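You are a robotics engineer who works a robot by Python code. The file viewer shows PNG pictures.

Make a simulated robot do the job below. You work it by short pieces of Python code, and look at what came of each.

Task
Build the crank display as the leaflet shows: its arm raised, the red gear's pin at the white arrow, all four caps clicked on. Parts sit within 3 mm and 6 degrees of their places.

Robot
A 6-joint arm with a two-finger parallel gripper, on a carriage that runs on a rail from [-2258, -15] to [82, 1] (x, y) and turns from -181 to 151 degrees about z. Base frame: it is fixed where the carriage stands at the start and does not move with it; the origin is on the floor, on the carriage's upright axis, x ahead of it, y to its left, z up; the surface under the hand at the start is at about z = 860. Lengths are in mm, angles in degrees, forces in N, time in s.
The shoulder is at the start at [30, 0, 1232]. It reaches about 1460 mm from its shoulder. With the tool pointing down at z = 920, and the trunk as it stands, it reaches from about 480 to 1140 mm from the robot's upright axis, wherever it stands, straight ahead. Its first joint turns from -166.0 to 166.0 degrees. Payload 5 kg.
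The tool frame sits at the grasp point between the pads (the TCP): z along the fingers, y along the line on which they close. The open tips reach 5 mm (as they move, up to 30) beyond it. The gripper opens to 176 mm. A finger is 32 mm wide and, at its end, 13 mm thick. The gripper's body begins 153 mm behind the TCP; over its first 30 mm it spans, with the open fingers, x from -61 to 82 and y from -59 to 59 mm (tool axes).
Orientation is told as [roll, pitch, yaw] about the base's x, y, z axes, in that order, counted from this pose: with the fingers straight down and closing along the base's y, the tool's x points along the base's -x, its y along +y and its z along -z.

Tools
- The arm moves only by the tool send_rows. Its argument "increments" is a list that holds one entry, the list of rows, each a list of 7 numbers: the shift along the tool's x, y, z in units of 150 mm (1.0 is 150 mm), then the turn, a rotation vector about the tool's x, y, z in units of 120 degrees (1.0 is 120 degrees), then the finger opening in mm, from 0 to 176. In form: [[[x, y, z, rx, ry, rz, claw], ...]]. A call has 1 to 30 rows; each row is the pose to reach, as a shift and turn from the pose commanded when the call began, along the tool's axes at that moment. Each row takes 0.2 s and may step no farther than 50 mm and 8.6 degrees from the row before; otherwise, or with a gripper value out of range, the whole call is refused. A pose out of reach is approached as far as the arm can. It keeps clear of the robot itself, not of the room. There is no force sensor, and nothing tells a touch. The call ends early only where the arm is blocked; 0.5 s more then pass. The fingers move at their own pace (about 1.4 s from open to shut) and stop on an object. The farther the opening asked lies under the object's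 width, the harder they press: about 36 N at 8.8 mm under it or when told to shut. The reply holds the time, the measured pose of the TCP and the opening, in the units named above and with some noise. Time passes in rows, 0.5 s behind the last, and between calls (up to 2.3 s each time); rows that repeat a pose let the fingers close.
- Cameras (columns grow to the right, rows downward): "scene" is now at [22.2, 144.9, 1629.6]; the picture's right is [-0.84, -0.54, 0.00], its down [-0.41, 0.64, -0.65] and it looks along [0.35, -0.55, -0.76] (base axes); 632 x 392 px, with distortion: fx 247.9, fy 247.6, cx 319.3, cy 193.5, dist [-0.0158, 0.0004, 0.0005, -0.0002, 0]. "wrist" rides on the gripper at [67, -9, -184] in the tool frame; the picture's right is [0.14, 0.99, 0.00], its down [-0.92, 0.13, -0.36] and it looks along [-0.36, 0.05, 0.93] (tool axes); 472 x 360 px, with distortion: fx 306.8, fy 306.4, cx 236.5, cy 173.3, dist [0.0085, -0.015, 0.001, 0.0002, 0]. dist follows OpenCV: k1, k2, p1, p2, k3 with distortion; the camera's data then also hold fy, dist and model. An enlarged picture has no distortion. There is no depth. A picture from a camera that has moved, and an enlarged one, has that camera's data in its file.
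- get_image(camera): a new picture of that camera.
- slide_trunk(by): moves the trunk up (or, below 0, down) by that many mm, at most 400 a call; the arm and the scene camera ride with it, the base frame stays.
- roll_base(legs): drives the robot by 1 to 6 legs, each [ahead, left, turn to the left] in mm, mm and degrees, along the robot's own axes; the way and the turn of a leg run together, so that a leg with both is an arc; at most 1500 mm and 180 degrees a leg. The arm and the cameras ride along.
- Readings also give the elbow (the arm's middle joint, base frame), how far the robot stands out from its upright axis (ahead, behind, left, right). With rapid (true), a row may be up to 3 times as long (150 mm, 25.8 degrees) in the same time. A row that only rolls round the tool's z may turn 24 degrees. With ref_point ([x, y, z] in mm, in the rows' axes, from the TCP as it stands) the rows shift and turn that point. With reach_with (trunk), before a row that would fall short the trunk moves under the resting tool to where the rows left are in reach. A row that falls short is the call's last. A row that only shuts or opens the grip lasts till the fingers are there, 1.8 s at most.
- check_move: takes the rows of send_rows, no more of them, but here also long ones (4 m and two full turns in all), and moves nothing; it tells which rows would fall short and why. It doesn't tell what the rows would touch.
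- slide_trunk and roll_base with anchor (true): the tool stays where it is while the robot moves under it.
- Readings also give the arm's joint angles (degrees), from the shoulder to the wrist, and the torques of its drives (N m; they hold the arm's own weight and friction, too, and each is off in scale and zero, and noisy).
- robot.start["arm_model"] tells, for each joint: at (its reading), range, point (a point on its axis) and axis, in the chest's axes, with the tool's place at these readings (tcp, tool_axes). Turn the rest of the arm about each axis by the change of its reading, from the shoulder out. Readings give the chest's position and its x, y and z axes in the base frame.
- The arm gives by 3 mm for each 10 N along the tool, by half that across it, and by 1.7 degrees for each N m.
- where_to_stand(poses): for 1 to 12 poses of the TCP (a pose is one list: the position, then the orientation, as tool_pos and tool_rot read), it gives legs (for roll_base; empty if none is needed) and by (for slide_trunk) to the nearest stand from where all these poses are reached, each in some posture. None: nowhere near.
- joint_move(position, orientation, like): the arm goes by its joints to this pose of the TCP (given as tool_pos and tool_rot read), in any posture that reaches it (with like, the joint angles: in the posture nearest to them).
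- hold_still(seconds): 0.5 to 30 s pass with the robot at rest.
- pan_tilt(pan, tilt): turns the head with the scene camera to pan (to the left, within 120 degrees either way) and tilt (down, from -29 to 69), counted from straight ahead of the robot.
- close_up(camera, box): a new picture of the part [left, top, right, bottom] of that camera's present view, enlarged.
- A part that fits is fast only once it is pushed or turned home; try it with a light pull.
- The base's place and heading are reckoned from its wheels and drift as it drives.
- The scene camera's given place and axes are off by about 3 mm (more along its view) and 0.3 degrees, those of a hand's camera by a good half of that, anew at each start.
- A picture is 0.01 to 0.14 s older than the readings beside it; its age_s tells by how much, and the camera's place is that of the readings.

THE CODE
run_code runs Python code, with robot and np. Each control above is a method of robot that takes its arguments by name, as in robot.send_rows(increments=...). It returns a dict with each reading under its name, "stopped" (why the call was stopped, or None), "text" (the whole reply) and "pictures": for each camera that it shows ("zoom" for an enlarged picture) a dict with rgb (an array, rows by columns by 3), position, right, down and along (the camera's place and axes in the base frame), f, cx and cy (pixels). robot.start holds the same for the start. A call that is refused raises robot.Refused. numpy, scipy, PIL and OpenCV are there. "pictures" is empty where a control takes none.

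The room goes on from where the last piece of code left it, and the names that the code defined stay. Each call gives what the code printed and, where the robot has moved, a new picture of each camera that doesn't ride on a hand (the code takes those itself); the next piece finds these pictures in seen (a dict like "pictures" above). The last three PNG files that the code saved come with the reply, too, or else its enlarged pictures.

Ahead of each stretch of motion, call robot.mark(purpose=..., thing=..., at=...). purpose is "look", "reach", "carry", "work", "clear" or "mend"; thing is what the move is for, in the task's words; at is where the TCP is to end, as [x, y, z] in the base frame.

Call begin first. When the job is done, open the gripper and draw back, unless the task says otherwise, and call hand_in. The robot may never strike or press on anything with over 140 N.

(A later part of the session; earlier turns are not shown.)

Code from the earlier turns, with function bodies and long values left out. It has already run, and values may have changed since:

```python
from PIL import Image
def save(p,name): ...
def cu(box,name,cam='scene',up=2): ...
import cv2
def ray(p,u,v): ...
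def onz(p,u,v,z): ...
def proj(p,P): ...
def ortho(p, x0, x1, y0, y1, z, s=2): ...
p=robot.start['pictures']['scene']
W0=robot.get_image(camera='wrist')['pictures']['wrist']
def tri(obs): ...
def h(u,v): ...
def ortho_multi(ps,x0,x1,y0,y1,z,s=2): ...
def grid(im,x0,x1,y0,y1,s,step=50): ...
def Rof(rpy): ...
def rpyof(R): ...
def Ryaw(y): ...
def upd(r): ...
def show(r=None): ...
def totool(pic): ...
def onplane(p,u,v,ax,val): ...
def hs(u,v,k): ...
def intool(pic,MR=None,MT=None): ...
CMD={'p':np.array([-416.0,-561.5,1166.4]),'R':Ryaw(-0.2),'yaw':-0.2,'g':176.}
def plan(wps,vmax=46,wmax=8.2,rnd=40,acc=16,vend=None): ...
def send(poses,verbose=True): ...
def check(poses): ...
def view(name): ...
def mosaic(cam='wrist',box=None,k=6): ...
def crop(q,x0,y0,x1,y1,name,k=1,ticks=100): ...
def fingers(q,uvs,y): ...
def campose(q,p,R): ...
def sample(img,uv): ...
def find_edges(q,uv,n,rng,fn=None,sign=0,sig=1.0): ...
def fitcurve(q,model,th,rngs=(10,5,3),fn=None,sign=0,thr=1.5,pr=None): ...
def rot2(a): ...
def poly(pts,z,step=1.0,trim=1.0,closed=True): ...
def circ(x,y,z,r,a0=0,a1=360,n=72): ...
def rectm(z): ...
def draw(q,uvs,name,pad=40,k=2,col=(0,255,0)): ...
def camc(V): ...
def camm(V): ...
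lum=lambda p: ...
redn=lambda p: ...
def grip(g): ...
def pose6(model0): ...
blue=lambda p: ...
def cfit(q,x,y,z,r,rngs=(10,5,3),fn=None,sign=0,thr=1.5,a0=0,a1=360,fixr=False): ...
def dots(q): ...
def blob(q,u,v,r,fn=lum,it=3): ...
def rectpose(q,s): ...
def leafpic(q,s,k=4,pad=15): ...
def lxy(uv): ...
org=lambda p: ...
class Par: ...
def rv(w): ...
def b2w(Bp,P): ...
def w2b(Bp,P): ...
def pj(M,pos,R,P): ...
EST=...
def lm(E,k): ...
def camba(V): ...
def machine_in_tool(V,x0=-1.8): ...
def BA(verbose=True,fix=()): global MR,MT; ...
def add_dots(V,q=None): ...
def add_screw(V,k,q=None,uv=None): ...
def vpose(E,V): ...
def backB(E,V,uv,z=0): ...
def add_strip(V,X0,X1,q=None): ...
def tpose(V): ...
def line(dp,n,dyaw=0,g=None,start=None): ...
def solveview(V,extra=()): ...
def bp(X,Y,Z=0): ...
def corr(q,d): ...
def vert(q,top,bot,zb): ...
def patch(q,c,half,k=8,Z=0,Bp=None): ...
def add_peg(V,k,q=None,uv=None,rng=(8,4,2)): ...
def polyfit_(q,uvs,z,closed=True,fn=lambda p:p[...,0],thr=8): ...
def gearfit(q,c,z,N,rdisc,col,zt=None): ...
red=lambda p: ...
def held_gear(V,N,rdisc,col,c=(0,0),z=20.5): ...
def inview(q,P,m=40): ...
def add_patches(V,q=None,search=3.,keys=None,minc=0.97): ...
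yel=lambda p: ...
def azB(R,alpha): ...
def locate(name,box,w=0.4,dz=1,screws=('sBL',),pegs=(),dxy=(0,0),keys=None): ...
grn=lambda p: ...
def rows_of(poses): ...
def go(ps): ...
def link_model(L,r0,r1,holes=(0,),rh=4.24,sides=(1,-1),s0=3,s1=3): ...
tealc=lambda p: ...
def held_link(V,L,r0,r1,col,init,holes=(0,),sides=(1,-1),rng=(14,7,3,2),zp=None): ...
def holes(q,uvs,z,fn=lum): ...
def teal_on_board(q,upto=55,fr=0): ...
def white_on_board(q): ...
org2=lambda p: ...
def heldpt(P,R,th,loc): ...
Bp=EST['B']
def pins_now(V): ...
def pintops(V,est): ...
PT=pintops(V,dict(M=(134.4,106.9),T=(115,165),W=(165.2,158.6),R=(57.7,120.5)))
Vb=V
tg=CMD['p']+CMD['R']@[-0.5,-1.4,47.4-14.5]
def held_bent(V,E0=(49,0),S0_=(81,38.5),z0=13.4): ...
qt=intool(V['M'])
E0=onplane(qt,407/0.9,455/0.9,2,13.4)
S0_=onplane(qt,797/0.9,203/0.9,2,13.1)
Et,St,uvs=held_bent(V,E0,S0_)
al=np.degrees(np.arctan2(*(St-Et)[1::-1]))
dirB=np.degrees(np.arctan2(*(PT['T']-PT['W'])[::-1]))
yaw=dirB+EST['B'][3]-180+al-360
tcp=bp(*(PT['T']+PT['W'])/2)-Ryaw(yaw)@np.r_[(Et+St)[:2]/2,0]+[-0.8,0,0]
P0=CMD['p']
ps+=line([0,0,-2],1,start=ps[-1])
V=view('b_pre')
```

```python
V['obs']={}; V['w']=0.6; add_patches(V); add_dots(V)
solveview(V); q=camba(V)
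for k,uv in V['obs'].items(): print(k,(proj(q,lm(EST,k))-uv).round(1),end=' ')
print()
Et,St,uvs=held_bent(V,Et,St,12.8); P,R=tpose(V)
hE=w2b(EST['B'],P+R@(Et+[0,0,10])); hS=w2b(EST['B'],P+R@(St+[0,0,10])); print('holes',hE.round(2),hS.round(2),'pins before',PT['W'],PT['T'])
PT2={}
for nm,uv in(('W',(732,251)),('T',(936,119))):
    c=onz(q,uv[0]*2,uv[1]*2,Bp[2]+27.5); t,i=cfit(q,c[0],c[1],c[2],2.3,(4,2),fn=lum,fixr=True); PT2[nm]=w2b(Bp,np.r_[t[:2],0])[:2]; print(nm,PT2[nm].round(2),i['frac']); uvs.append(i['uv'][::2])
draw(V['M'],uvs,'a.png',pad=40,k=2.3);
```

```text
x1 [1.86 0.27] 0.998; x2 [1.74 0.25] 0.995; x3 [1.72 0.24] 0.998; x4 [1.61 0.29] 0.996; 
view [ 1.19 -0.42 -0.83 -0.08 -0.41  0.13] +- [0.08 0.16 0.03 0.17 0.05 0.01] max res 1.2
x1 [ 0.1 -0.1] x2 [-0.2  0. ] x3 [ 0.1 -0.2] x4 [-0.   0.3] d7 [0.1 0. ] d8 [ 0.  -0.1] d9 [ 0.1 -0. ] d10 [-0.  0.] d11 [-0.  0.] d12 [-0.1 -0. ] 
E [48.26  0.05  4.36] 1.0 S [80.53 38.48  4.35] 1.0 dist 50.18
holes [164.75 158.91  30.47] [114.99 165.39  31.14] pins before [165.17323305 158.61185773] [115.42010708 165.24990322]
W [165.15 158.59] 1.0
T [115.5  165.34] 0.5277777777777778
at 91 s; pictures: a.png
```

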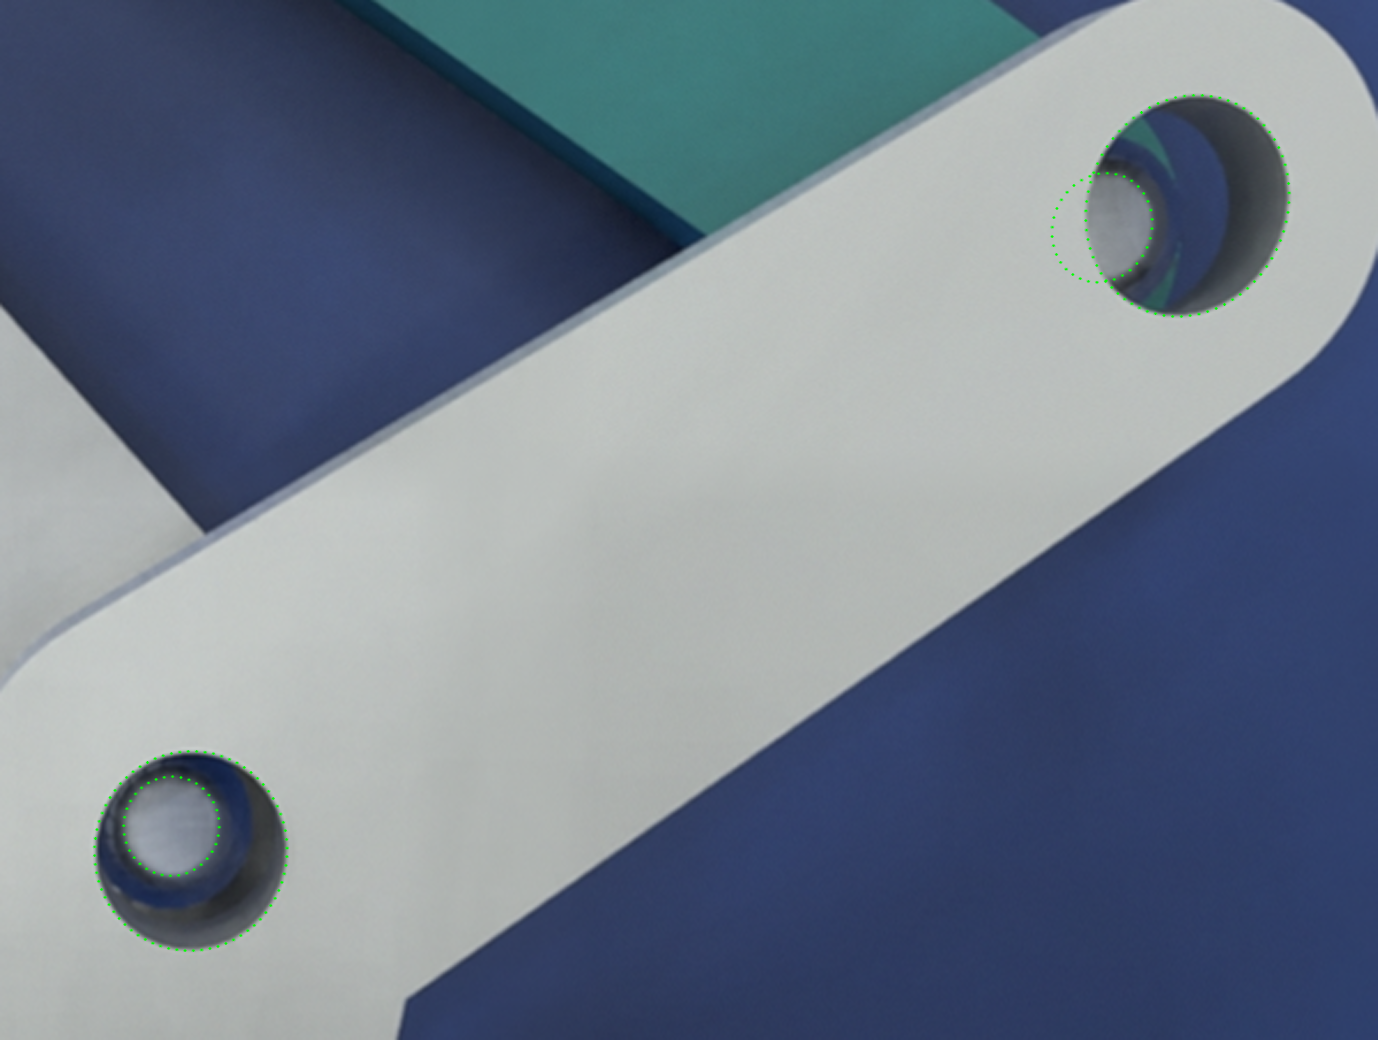

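```python
ps=line([-0.7,0.2,-2.5],1); ps+=line([0,0,-18.5],6,start=ps[-1]); send(ps)
V=view('b_in'); V['M']=mosaic(box=[40,0,472,240]); V['obs']={}; V['w']=0.4
qq=campose(V['M'],V['cmd']+[1.3,-0.3,0.5],Ryaw(V['yaw'])); add_patches(V,qq); add_dots(V,qq); solveview(V)
P,R=tpose(V); hE=w2b(EST['B'],P+R@(Et+[0,0,10])); hS=w2b(EST['B'],P+R@(St+[0,0,10])); print('holes',hE.round(2),hS.round(2))
crop(V['M'],800,0,2000,1400,'a.png',0.9)
```

```text
t 92.9 pos [390.6, -481.9, 909.5] rot [0.4, 0.1, -137.0] open 19.4 stopped None
   q [31.2, 56.3, 0.0, 80.7, -0.1, 42.8, 105.6] tau [1.04, -76.81, -0.29, -17.28, 0.69, -0.46, -0.66]
   meas-cmd [0.24 1.35 2.26] [-0.22 -0.35  0.14] rows 7
x2 [0.19 0.78] 0.996; x3 [0.1 0.8] 0.995; x4 [-0.08  0.83] 0.995; 
view [ 0.91 -0.91  0.83 -0.09 -0.19  0.09] +- [0.08 0.13 0.03 0.21 0.06 0.01] max res 0.9
holes [165.79 159.22  11.  ] [116.04 165.74  11.48]
at 93 s; pictures: scene, a.png
```

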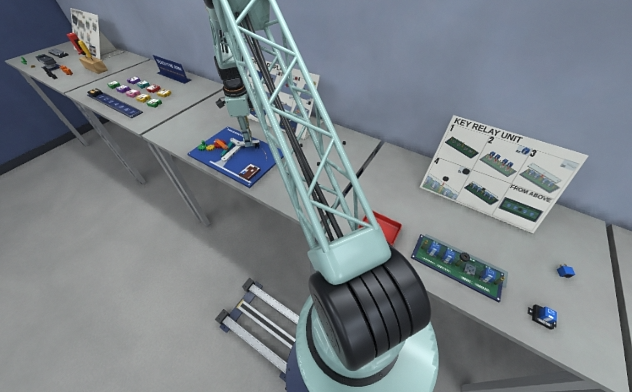

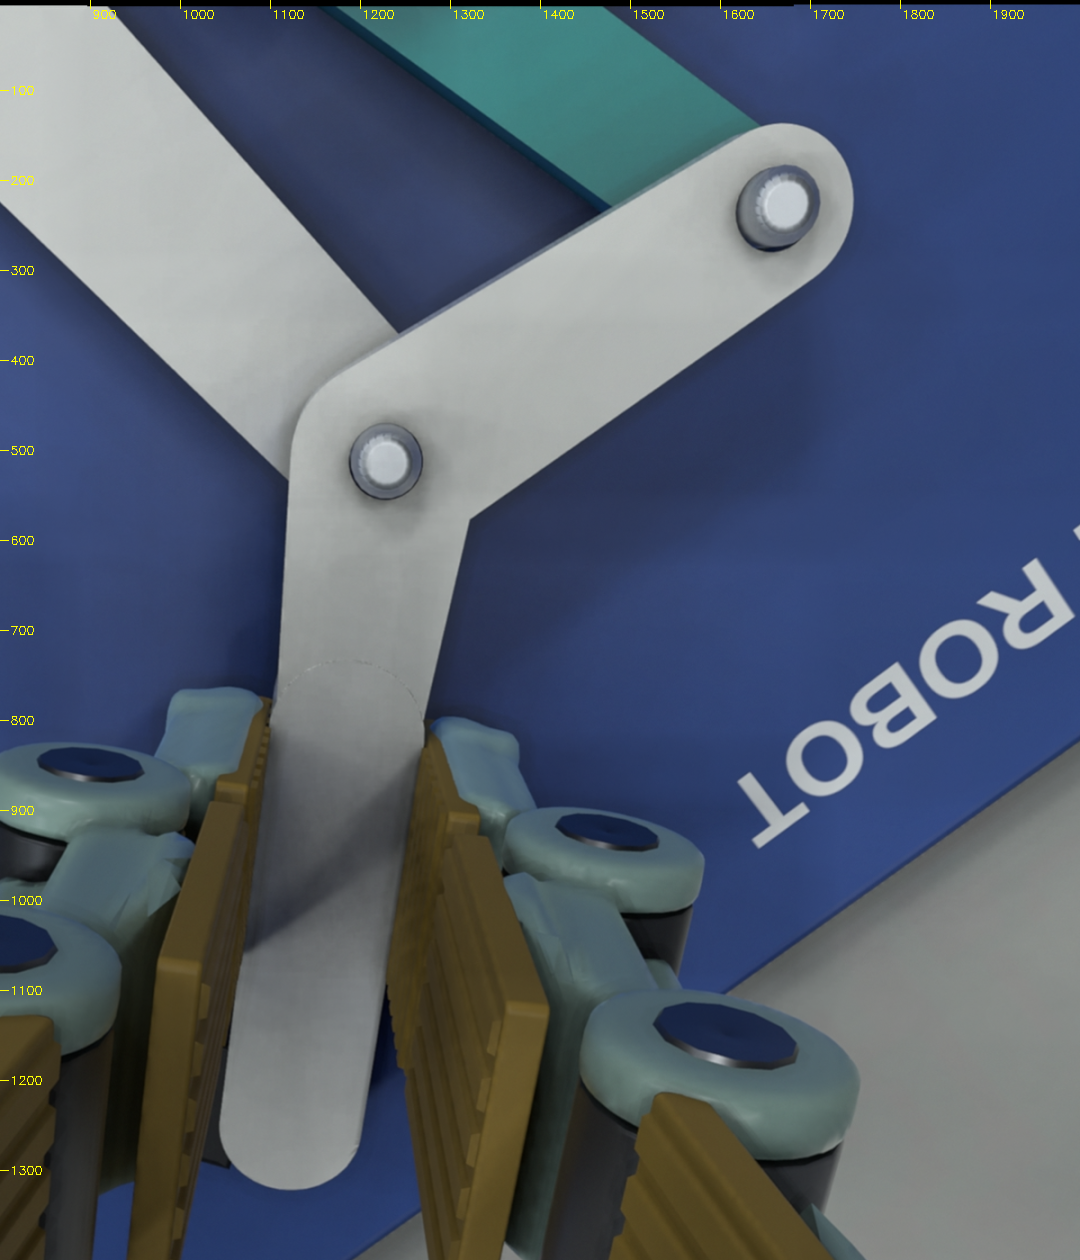

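```python
robot.mark(purpose='clear',thing='bent arm',at=[390,-483,950])
P0=CMD['p'].copy(); y0=CMD['yaw']
send([(P0+[0.2,0.3,0.6],y0,8),(P0+[0.2,0.3,0.6],y0,31)])
V=view('b_rel'); V['M']=mosaic(box=[40,0,472,240]); V['obs']={}; V['w']=0.4
qq=campose(V['M'],V['cmd']+[1.0,-0.6,0],Ryaw(V['yaw'])); add_patches(V,qq); add_dots(V,qq); solveview(V)
PT.update(pintops(V,dict(W=(165.6,159),T=(115.9,165.4))))
q=camba(V)
# bent arm outline -> height of its top
for nm,xy in (('W',PT['W']),('T',PT['T'])):
    c=bp(*xy,20.3); t,i=cfit(q,c[0],c[1],c[2],4.25,(3,2),fn=lum); print(nm,w2b(Bp,np.r_[t[:2],0])[:2].round(2),t[2].round(2))
crop(V['M'],800,0,2000,1400,'a.png',0.7)
print('table far edge',onz(p,470,176,862).round(),onz(p,430,158,862).round(),onz(W0,22,100,862).round(),onz(W0,50,310,862).round())
qb_=camba(Vb); c=onz(qb_,402/0.6,916/0.6,876); print(c)
crop(Vb['M'],580,1410,780,1610,'b.png',4,ticks=50)
```

```text
t 93.8 pos [391.3, -482.4, 908.9] rot [0.4, -0.1, -136.9] open 30.8 stopped None
   q [31.0, 56.3, 0.0, 80.7, -0.3, 42.6, 105.9] tau [0.35, -77.01, 0.91, -16.71, 0.26, -0.06, -0.52]
   meas-cmd [0.74 0.55 1.06] [-0.36 -0.2   0.24] rows 2
x2 [ 0.57 -0.63] 0.997; x3 [ 0.61 -0.59] 0.997; x4 [ 0.63 -0.5 ] 0.997; 
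view [ 1.54 -0.33 -0.99 -0.4  -0.15  0.17] +- [0.08 0.18 0.04 0.29 0.07 0.02] max res 0.5
W [165.61 158.68] 2.33 1.0; T [116.29 165.19] 2.32 1.0; 
W [165.65 158.8 ] 4.37
T [116.11 165.02] 4.23
table far edge [-117. -853.  862.] [  66. -875.  862.] [-261. -894.  862.] [ 167. -884.  862.]
[  49.16915584 -558.13807523  876.        ]
at 94 s; pictures: scene, a.png, b.png
```

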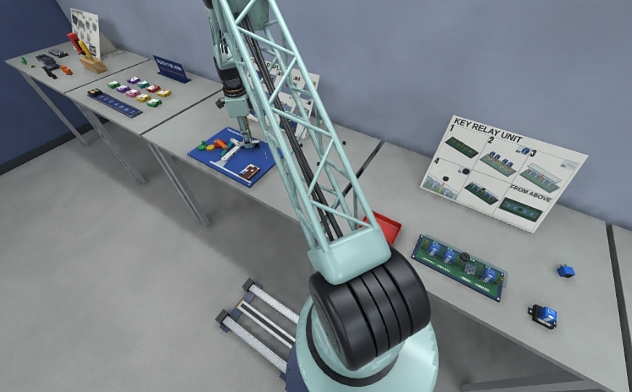

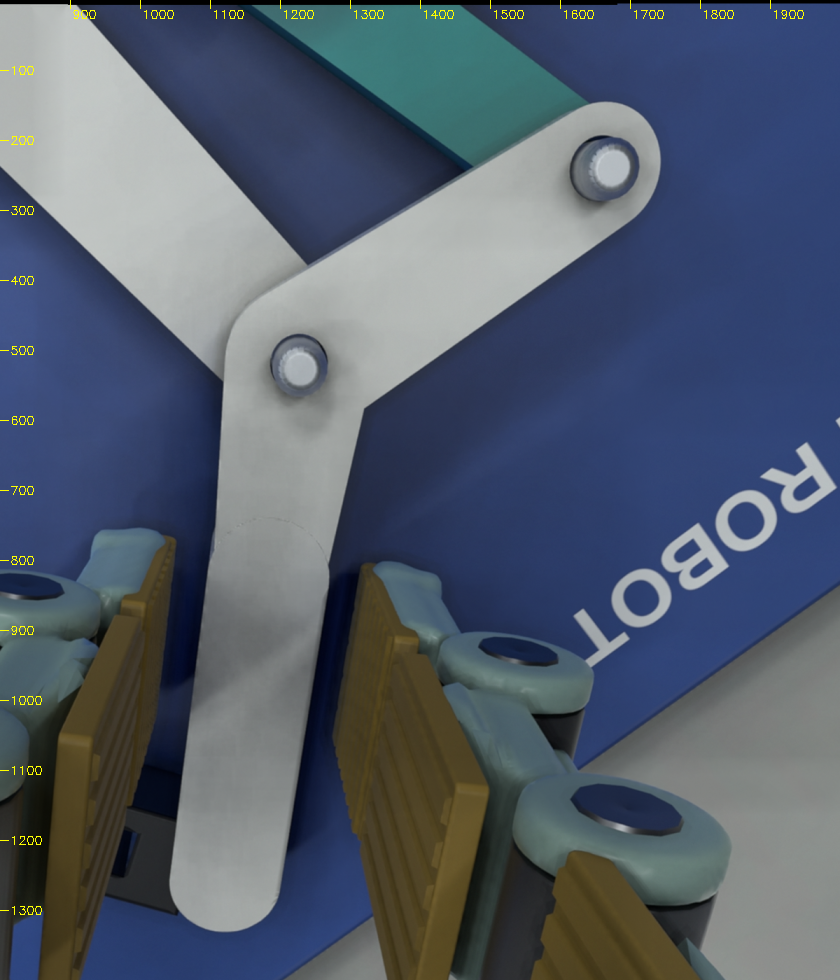

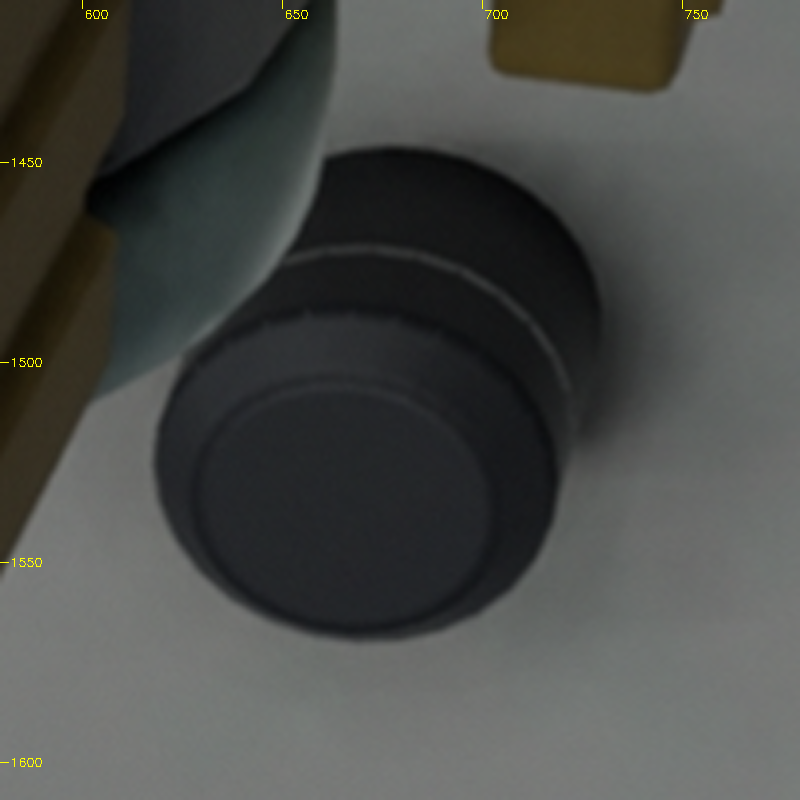

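```python
robot.mark(purpose='reach',thing='cap',at=[188,-621,893])
P0=CMD['p'].copy(); y0=CMD['yaw']
ps=plan([([P0[0],P0[1],950],y0,31),([187.6,-620.5,945],y0,30),([187.6,-620.5,916],y0,30)],rnd=20); go(ps)
V=view('c1_lo'); V['M']=mosaic(box=[160,60,320,200]); crop(V['M'],0,0,3000,3000,'a.png',1.3)
```

```text
t 96.6 pos [185.5, -620.1, 916.7] rot [0.2, 0.0, -136.9] open 29.5 stopped None
   q [46.4, 51.1, 0.0, 93.0, 0.0, 35.6, 90.1] tau [1.63, -74.32, 0.08, -16.63, 0.05, 0.05, -0.56]
   meas-cmd [-2.1  0.4  0.7] [-0.15 -0.14  0.24] rows 9
at 97 s; pictures: scene, a.png
```

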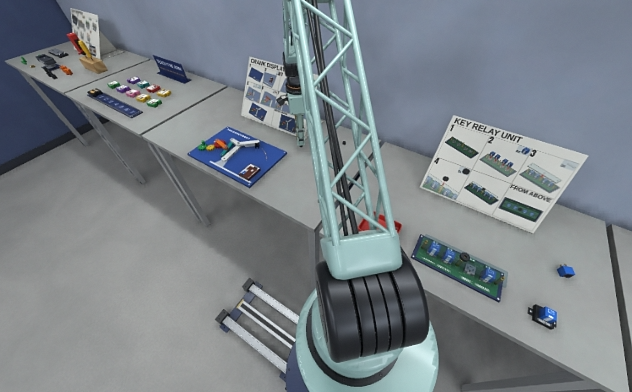

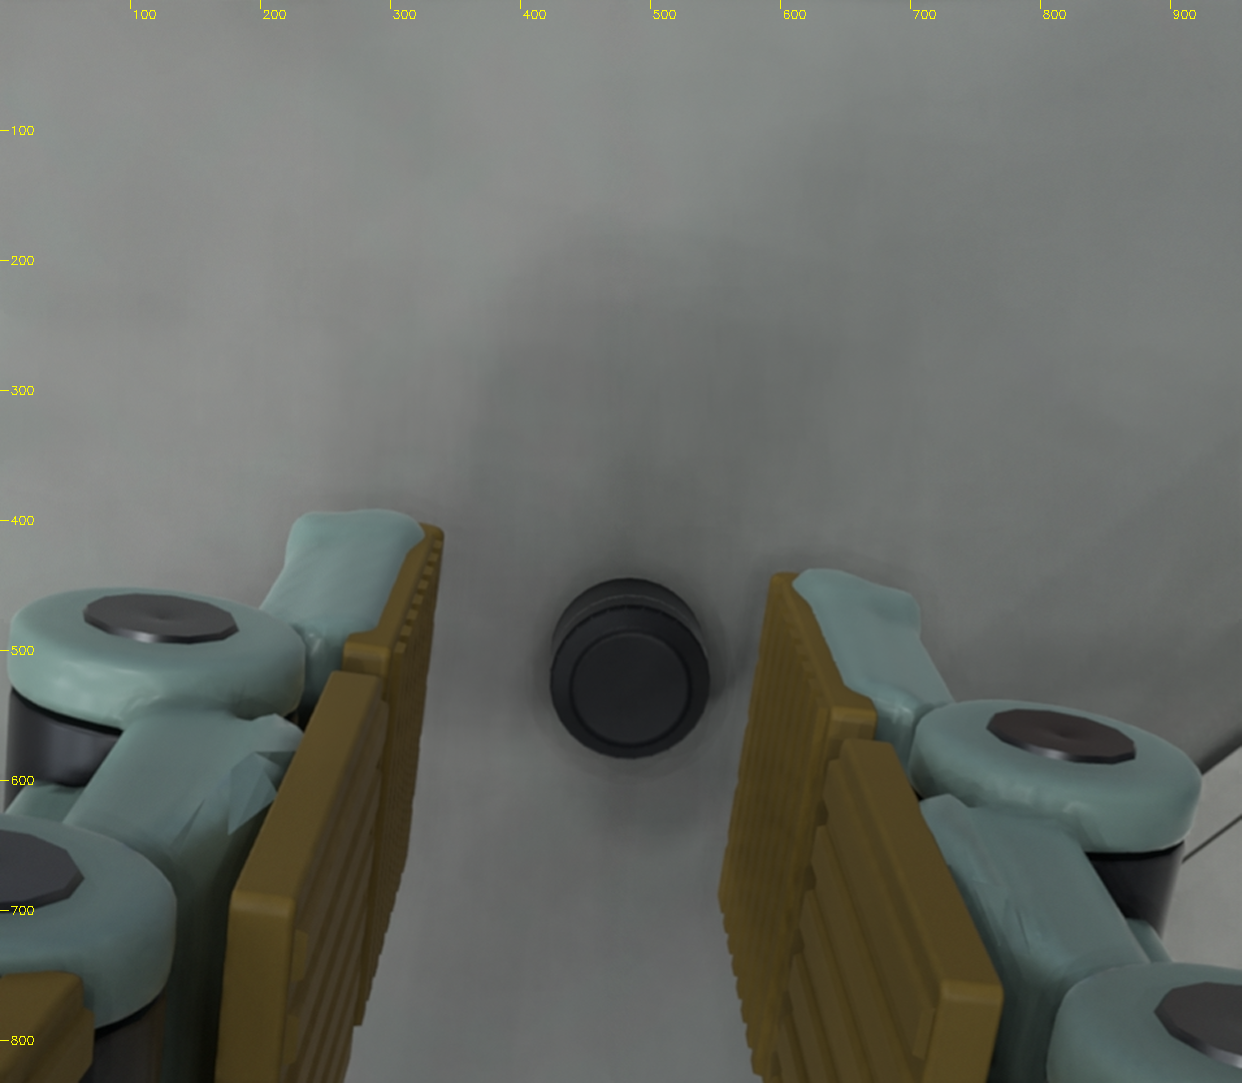

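```python
q=intool(V['M']); zt_=53.4
def capm(x,y,zb_,r,hs,near=True):
    a,b=circ(x,y,zb_,r,-75,75,40); c,d=circ(x,y,zb_-hs,r,100,260,50)
    return (np.r_[a,c],np.r_[b,d]) if near else (c,d)
c=onplane(q,630/1.3,680/1.3,2,zt_-12)
th,inf=fitcurve(q,lambda t:capm(t[0],t[1],zt_,t[2],t[3]),[c[0],c[1],8,12],(8,4,2),fn=lum,thr=3); print(th.round(2),inf['rms'],inf['frac'])
def topm(t): return circ(th[0],th[1],zt_-t[0],t[1])
t2,i2=fitcurve(q,topm,[th[3]+2,5.9],(3,2),fn=lum,thr=0.3); print(t2.round(2),i2['rms'],i2['frac'])
im=draw(V['M'],[inf['uv'],i2['uv']],None,pad=25,k=5); Image.fromarray((im.astype(float)*1.8).clip(0,255).astype(np.uint8)).save('a.png')
```

```text
[-1.28  4.74  7.99 10.62] 0.12875544240850248 0.9666666666666667
[12.64  5.65] 0.20826807099116262 0.9861111111111112
at 97 s; pictures: a.png
```

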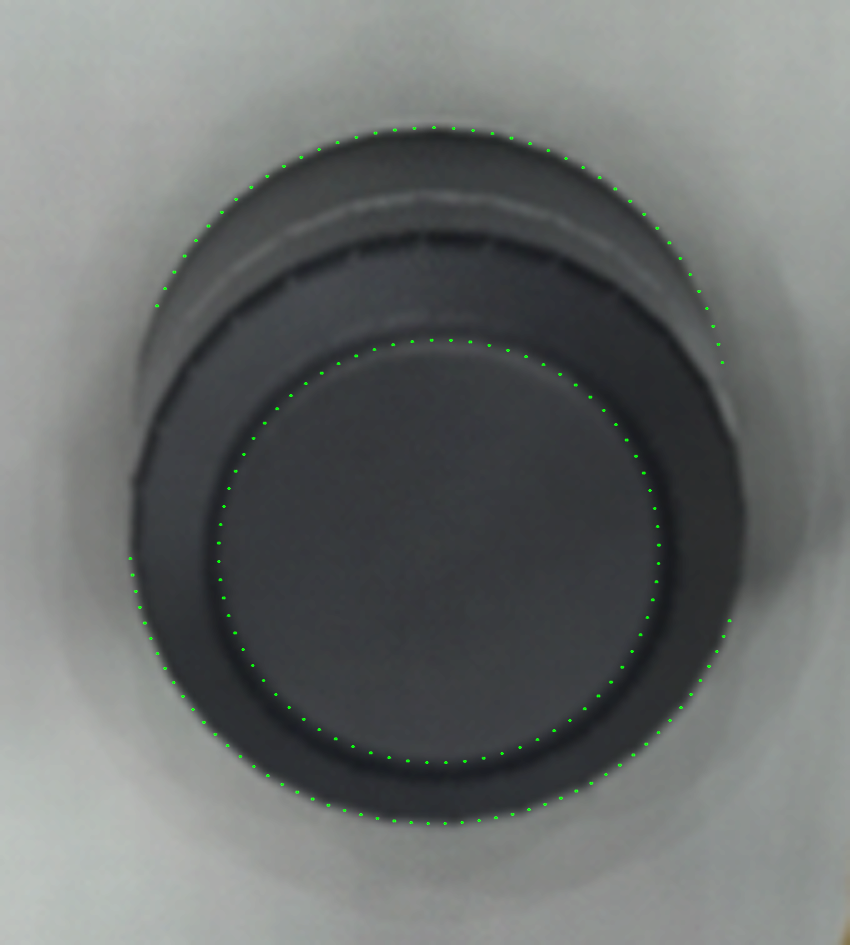

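```python
def grasp_cap(th,zt_):
    tg=CMD['p']+CMD['R']@[th[0],th[1],zt_-31.0]
    ps=plan([(tg+[0,0,12],CMD['yaw'],29),(tg,CMD['yaw'],27)],rnd=6,acc=9); ps+=[(ps[-1][0],ps[-1][1],27),(ps[-1][0],ps[-1][1],4)]
    go(ps)
def held_cap(V,x0=0,z0=31.,zp=0.4):
    q=intool(V['M'])
    def m(t):
        a,b=circ(t[0],t[1],t[2],8,-55,55,40); c,d=circ(t[0],t[1],t[2]-10.62,8,125,235,40); return np.r_[a,c],np.r_[b,d]
    th,inf=fitcurve(q,m,[x0,0,z0],(16,8,4,2),fn=lum,thr=1.2,pr=lambda x:[(x[2]-z0)/zp])
    print('cap in hand',th.round(2),round(inf['rms'],2),round(inf['frac'],2)); return th,inf
def bright(im,g=1.8): return (im.astype(float)*g).clip(0,255).astype(np.uint8)
grasp_cap(th,zt_)
V=view('c1_grip'); V['M']=mosaic(box=[197,124,275,183]); thC,inf=held_cap(V)
Image.fromarray(bright(draw(V['M'],[inf['uv']],None,pad=80,k=3))).save('a.png')
```

```text
t 98.3 pos [188.7, -625.2, 893.3] rot [0.4, -0.1, -136.9] open 15.7 stopped None
   q [46.5, 52.9, 0.0, 92.2, -0.1, 34.5, 90.2] tau [0.98, -73.75, -0.5, -16.16, -0.07, -0.15, -0.5]
   meas-cmd [-1.18 -0.35 -0.3 ] [-0.36 -0.2   0.24] rows 5
cap in hand [-0.55  0.05 31.96] 0.51 0.99
at 98 s; pictures: scene, a.png
```

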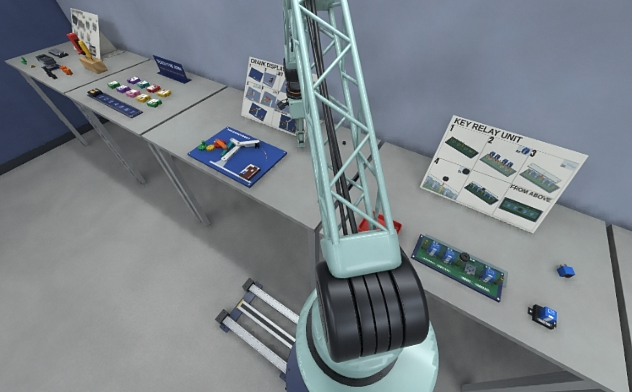

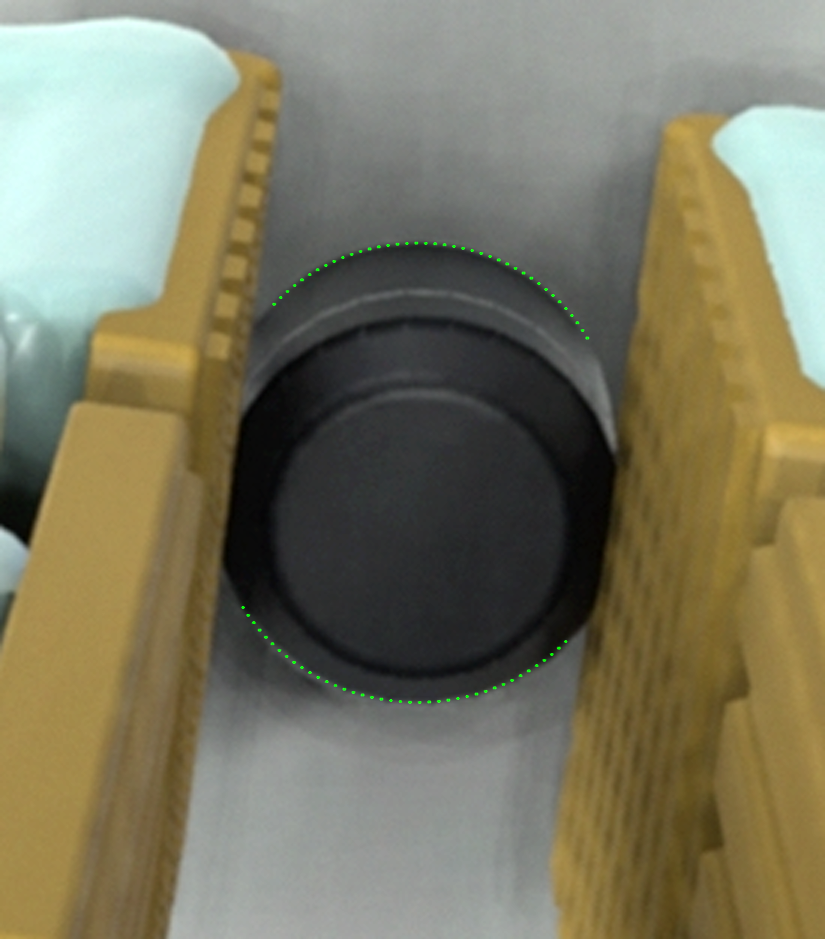

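```python
thC,inf=held_cap(V,-0.3,30.9,0.02)
DOFF=np.array([1.2,-0.5,-0.6])
def carry_cap(pin,thC,yaw=None):
    yaw=CMD['yaw'] if yaw is None else yaw
    tcp=bp(*pin)-Ryaw(yaw)@[thC[0],thC[1],0]; tcp[2]=EST['B'][2]+27.5+3+thC[2]; tcp=tcp-DOFF
    robot.mark(purpose='carry',thing='cap',at=[float(tcp[0]),float(tcp[1]),float(tcp[2]-10)])
    P0=CMD['p']
    ps=plan([([P0[0],P0[1],950],CMD['yaw'],4),(tcp+[0,0,20],yaw,4),(tcp+[0,0,2],yaw,4)],rnd=18); ps+=line([0,0,-2],1,start=ps[-1]); go(ps)
carry_cap(PT['W'],thC)
V=view('c1_pre'); V['M']=mosaic(box=[0,0,472,335]); crop(V['M'],0,0,3000,3000,'a.png',0.5)
```

```text
cap in hand [-0.24 -0.01 30.9 ] 0.51 0.9
t 100.7 pos [426.3, -448.6, 939.4] rot [0.1, 0.3, -137.0] open 15.7 stopped None
   q [28.3, 55.6, 0.0, 77.8, 0.3, 46.4, 108.2] tau [-0.76, -77.76, -0.61, -19.81, 0.07, 0.03, -0.51]
   meas-cmd [0.44 1.54 3.06] [ 0.13 -0.29  0.14] rows 11
at 101 s; pictures: scene, a.png
```

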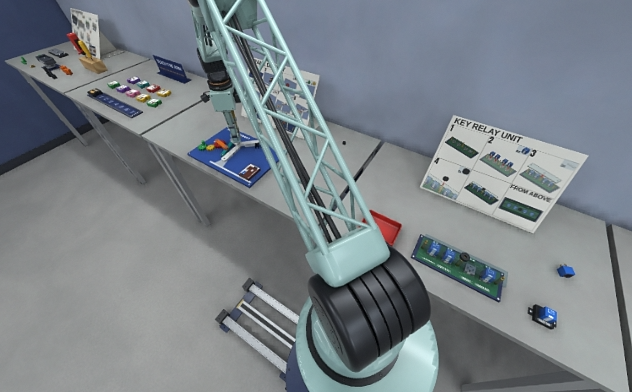

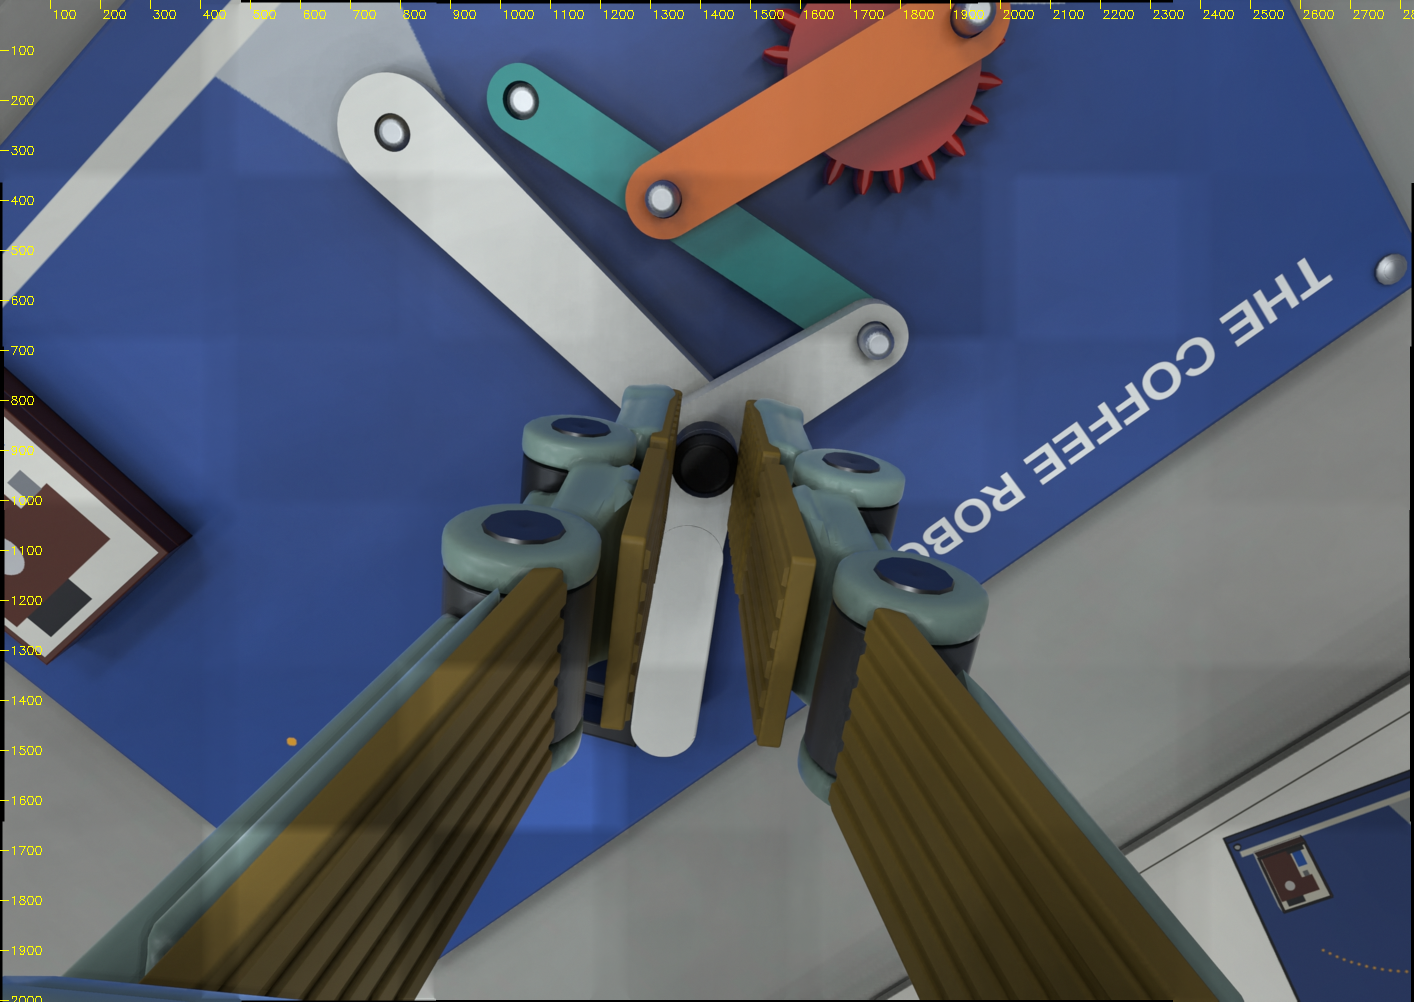

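```python
V['obs']={}; V['w']=0.6; qq=campose(V['M'],V['cmd']+DOFF+[0,0,1],Ryaw(V['yaw'])); add_patches(V,qq); add_dots(V,qq); add_screw(V,'sTL',qq)
solveview(V); q=camba(V)
for k,uv in V['obs'].items(): print(k,(proj(q,lm(EST,k))-uv).round(1),end=' ')
print()
th,inf=held_cap(V,-0.3,30.9,0.02); P,R=tpose(V); cb=w2b(EST['B'],P+R@th); print('cap bottom',cb.round(2),'pin',PT['W'])
pp=pintops(V,dict(T=PT['T'],M=(134.9,106.9)))
Bp=EST['B']; c=b2w(Bp,[176,54.1,10]); m0=link_model(104.8,13,10.5); keep=m0[0][:,0]<75; m=pose6((m0[0][keep],m0[1][keep]))
t,i=fitcurve(q,lambda t:m([t[0],t[1],c[2],t[2],0,0]),[c[0],c[1],95.6+Bp[3]],(6,3,2),fn=lum,thr=1.5); print('white pin from link',w2b(Bp,np.r_[t[:2]+rot2(t[2])@[104.85,0],0])[:2],i['frac'])
```

```text
x0 [ 1.46 -0.41] 0.996; x1 [ 1.39 -0.39] 0.998; x2 [ 1.29 -0.42] 0.996; x3 [ 1.26 -0.42] 0.997; x4 [ 1.12 -0.32] 0.996; t3 [ 0.19 -0.74] 0.997; 
sTL [ 591.46 -533.35    4.15] 0.77 0.9305555555555556
view [ 1.88 -0.19  1.06  0.17 -0.19  0.16] +- [0.05 0.08 0.03 0.05 0.02 0.01] max res 1.5
x0 [-0.1  0.3] x1 [0.1 0.1] x2 [-0.2 -0.1] x3 [ 0.  -0.4] x4 [0.  0.1] t3 [-0.  0.] d12 [-0.  0.] sTL [ 0.5 -0.2] 
cap in hand [-0.27  0.   30.9 ] 0.27 1.0
cap bottom [164.84 158.31  32.16] pin [165.60784371 158.67971746]
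T [116.16 165.22] 2.36 1.0; M [134.93 106.96] 2.33 1.0; 
white pin from link [165.68059301 158.62816003] 1.0
at 101 s; pictures: none, as the robot has not moved
```

```python
robot.mark(purpose='work',thing='cap',at=[425,-450.5,925])
ps=line([-0.8,-0.35,-2.5],1); ps+=line([0,0,-10],4,start=ps[-1]); send(ps)
def cap_state(name,dz,box=[40,0,472,260],screws=('sTL',),z0=30.9,zp=0.02):
    V=view(name); V['M']=mosaic(box=box); V['obs']={}; V['w']=0.1
    qq=campose(V['M'],V['cmd']+[1.5,-0.3,dz],Ryaw(V['yaw'])); add_patches(V,qq,search=4.); 
    solveview(V); qq=camba(V); add_patches(V,qq); add_dots(V,qq)
    for k in screws:
        if inview(qq,lm(EST,k)): add_screw(V,k,qq)
    V['w']=0.25; solveview(V)
    th,inf=held_cap(V,-0.3,z0,zp); P,R=tpose(V); print('cap bottom',w2b(EST['B'],P+R@th).round(2))
    c=proj(intool(V['M']),th); crop(V['M'],c[0]-250,c[1]-200,c[0]+250,c[1]+200,'a.png',2)
    return V
V=cap_state('c1_in',2.5)
```

```text
t 101.9 pos [424.8, -450.0, 928.6] rot [0.2, 0.2, -137.0] open 15.7 stopped None
   q [28.4, 56.2, 0.0, 78.0, 0.2, 45.5, 108.2] tau [-0.25, -70.6, 0.94, -18.54, -0.03, -0.46, -0.43]
   meas-cmd [-0.26  0.49  4.76] [-0.01 -0.28  0.14] rows 5
x0 [ 0.96 -0.31] 0.995; x1 [ 0.88 -0.3 ] 0.996; x2 [ 0.74 -0.33] 0.996; x3 [ 0.69 -0.37] 0.997; x4 [ 0.54 -0.32] 0.995; t3 [-0.33 -0.56] 0.999; 
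view [ 1.51 -0.13  2.86  0.24 -0.35  0.17] +- [0.06 0.16 0.09 0.1  0.06 0.01] max res 1.4
x0 [-0.  0.] 0.998; x1 [0.01 0.02] 0.998; x2 [-0.01 -0.01] 0.998; x3 [ 0.03 -0.05] 0.996; x4 [-0.02  0.02] 0.997; t3 [-0.01 -0.01] 1.0; 
view [ 1.51 -0.01  2.94  0.16 -0.31  0.17] +- [0.05 0.08 0.03 0.05 0.02 0.01] max res 1.6
cap in hand [-0.24  0.01 30.9 ] 0.34 1.0
cap bottom [165.92 158.47  21.54]
at 102 s; pictures: scene, a.png
```

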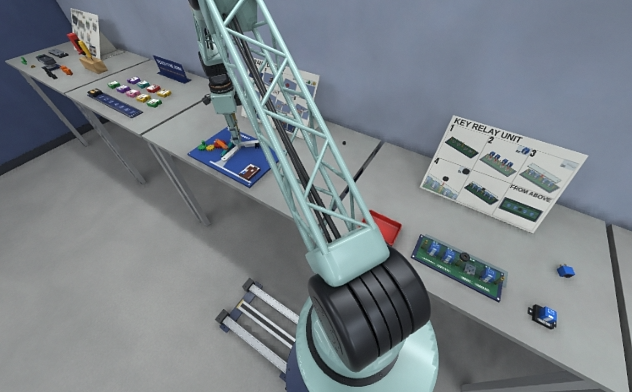

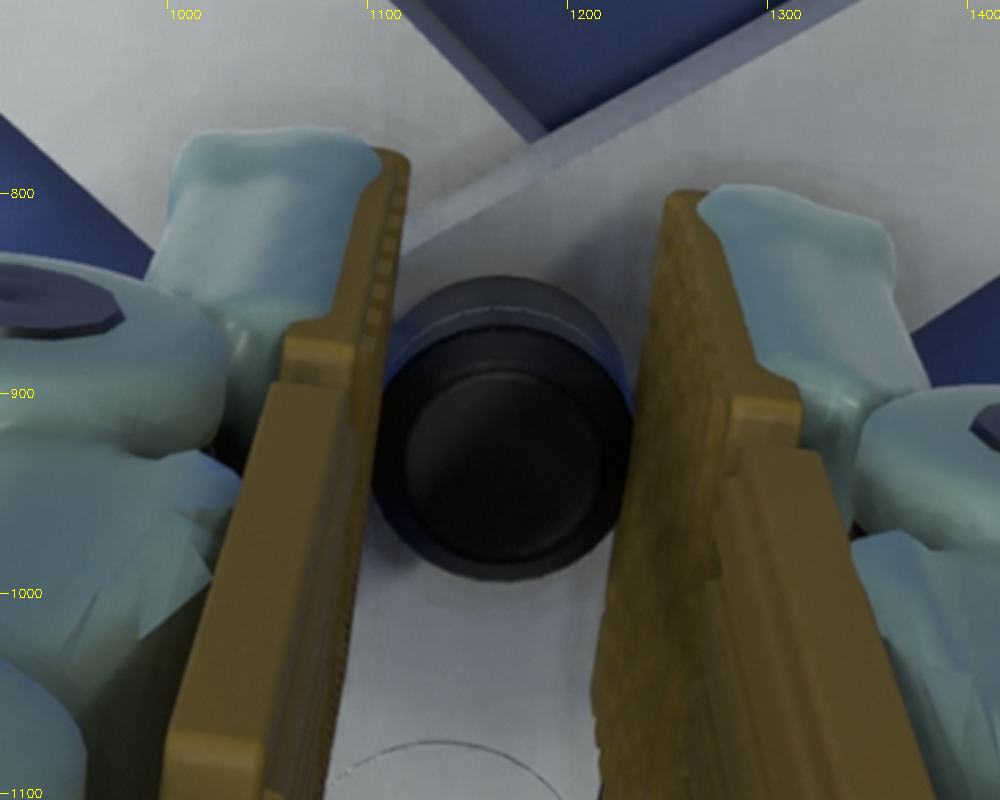

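```python
send(line([0,0,-6],3))
V=cap_state('c1_press',8.5)
```

```text
t 102.7 pos [425.5, -449.1, 925.7] rot [0.4, 0.2, -137.0] open 15.7 stopped None
   q [28.4, 56.2, 0.0, 78.2, 0.2, 45.2, 108.2] tau [-0.11, -60.95, 0.44, -13.31, 0.22, -0.09, -0.51]
   meas-cmd [0.44 1.39 7.86] [-0.16 -0.42  0.14] rows 3
x0 [ 0.89 -0.35] 0.997; x1 [ 0.83 -0.37] 0.997; x2 [ 0.71 -0.43] 0.995; x3 [ 0.71 -0.51] 0.998; x4 [ 0.66 -0.52] 0.997; t3 [0.21 0.21] 0.999; 
view [ 1.48 -0.34  7.79  0.19 -0.55  0.18] +- [0.06 0.15 0.09 0.1  0.06 0.01] max res 1.4
x0 [-0.    0.01] 0.998; x1 [0.01 0.02] 0.998; x2 [-0.01 -0.01] 0.998; x3 [ 0.03 -0.05] 0.996; x4 [-0.02  0.02] 0.997; t3 [-0.01 -0.01] 1.0; 
view [ 1.48 -0.21  7.87  0.11 -0.51  0.18] +- [0.04 0.07 0.03 0.05 0.02 0.01] max res 1.6
cap in hand [-0.24  0.02 30.9 ] 0.36 1.0
cap bottom [165.84 158.7   20.47]
at 103 s; pictures: scene, a.png
```

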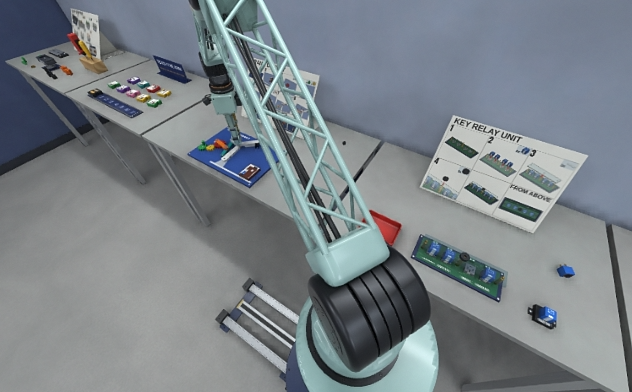

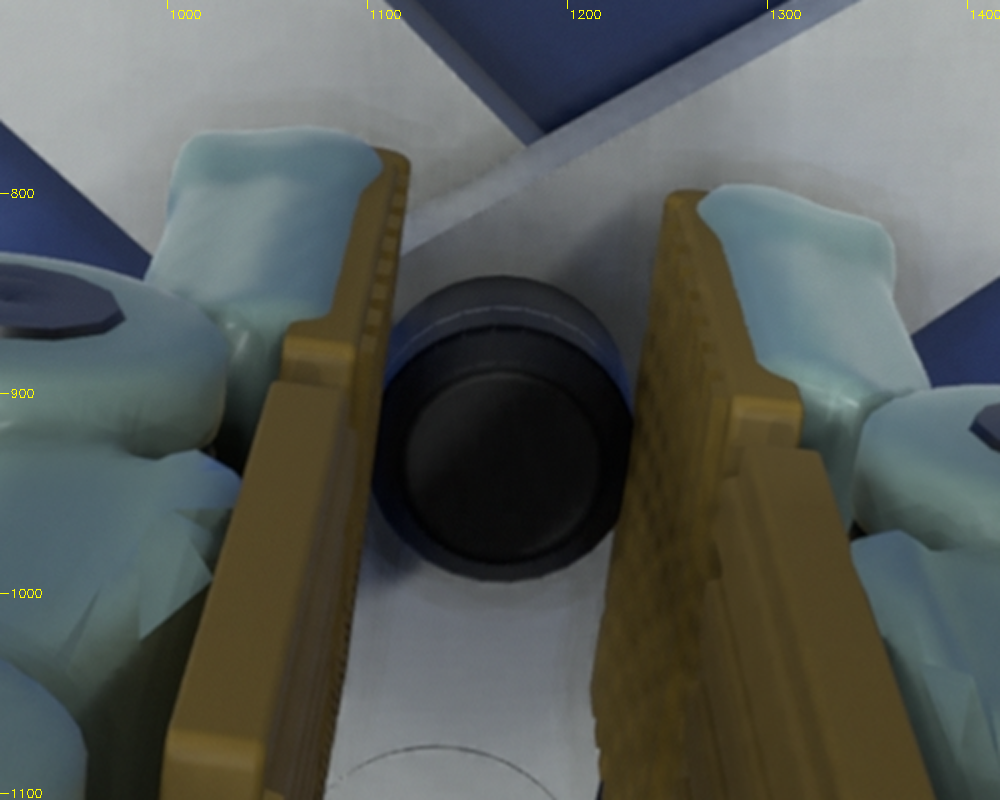

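```python
Vp=V
send(line([0,0,9.3],3))
V=cap_state('c1_pull',0.5)
def relshift(Va,Vb_,uv,half=45):
    out=[]
    for (u,v) in uv:
        ua=(u+Va['M']['cx'],v+Va['M']['cy']); ub=(u+Vb_['M']['cx'],v+Vb_['M']['cy'])
        A=cv2.getRectSubPix(Va['M']['rgb'],(2*half,2*half),ua).astype(np.float32).mean(-1); B_=cv2.getRectSubPix(Vb_['M']['rgb'],(2*half,2*half),ub).astype(np.float32).mean(-1)
        w=np.eye(2,3,dtype=np.float32)
        try: cc,w=cv2.findTransformECC(A,B_,w,cv2.MOTION_TRANSLATION,(3,100,1e-5),None,5); out.append(w[:,2].round(2).tolist())
        except Exception as e: out.append(None)
    return out
def side(Va,Vb_,name,half=(330,330),c=(0,-120),k=1.1):
    ims=[cv2.resize(cv2.getRectSubPix(v['M']['rgb'],(2*half[0],2*half[1]),(v['M']['cx']+c[0],v['M']['cy']+c[1])),None,fx=k,fy=k) for v in(Va,Vb_)]
    Image.fromarray(np.concatenate(ims,1)).save(name)
# heights of the pins' neighbours: edge of the bent arm next to the cap, seen from the hand
for Vv in (Vp,V):
    q=intool(Vv['M']); P,R=tpose(Vv)
    c=R.T@(bp(*PT['W'],20.3)-P); qw=camba(Vv)
    tip=[]
    d=np.array(PT['T'])-PT['W']; d/=np.linalg.norm(d); n=np.array([-d[1],d[0]])
    t,i=fitcurve(qw,lambda t:(lambda a:(a[0],a[1]))(circ(*b2w(EST['B'],[t[0],t[1],0])[:2],EST['B'][2]+27.5,2.33)),PT['T'],(8,4,2),fn=lum); print('T pin apparent',t.round(2),i['frac'])
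    c=b2w(EST['B'],[176,54.1,10]); t,i=fitcurve(qw,lambda t:m([t[0],t[1],c[2],t[2],t[3],0]),[c[0],c[1],95.6+EST['B'][3],0],(6,3,2),fn=lum,thr=1.5); print('white link tilt',t.round(2),i['frac'])
side(Vp,V,'b.png')
```

```text
t 103.8 pos [425.5, -448.6, 927.6] rot [0.1, 0.2, -137.0] open 15.7 stopped None
   q [28.4, 56.2, 0.0, 78.0, 0.2, 45.6, 108.2] tau [1.36, -78.64, 0.53, -18.84, 0.09, -0.16, -0.57]
   meas-cmd [0.44 1.89 0.46] [ 0.06 -0.21  0.14] rows 3
x0 [-0.09 -0.98] 0.997; x1 [-0.05 -0.94] 0.994; x2 [-0.   -0.96] 0.997; x3 [ 0.11 -1.01] 0.998; x4 [ 0.22 -0.92] 0.996; t3 [-0.06  0.29] 0.999; 
view [ 1.35 -0.42 -0.73  0.25 -0.26  0.16] +- [0.06 0.15 0.09 0.1  0.06 0.01] max res 1.5
x0 [-0.01  0.01] 0.998; x1 [0.01 0.03] 0.998; x2 [-0.01 -0.  ] 0.998; x3 [ 0.03 -0.05] 0.996; x4 [-0.01  0.02] 0.997; t3 [-0.01 -0.01] 1.0; 
view [ 1.35 -0.32 -0.66  0.19 -0.23  0.16] +- [0.05 0.07 0.03 0.05 0.02 0.01] max res 1.7
cap in hand [-0.24  0.02 30.9 ] 0.42 1.0
cap bottom [166.12 158.77  21.24]
T pin apparent [116.17 165.24] 1.0
white link tilt [ 415.8  -346.21  275.98   -0.33] 1.0
T pin apparent [116.43 165.33] 1.0
white link tilt [ 415.09 -345.67  276.38   -1.87] 0.8563829787234043
at 104 s; pictures: scene, a.png, b.png
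```

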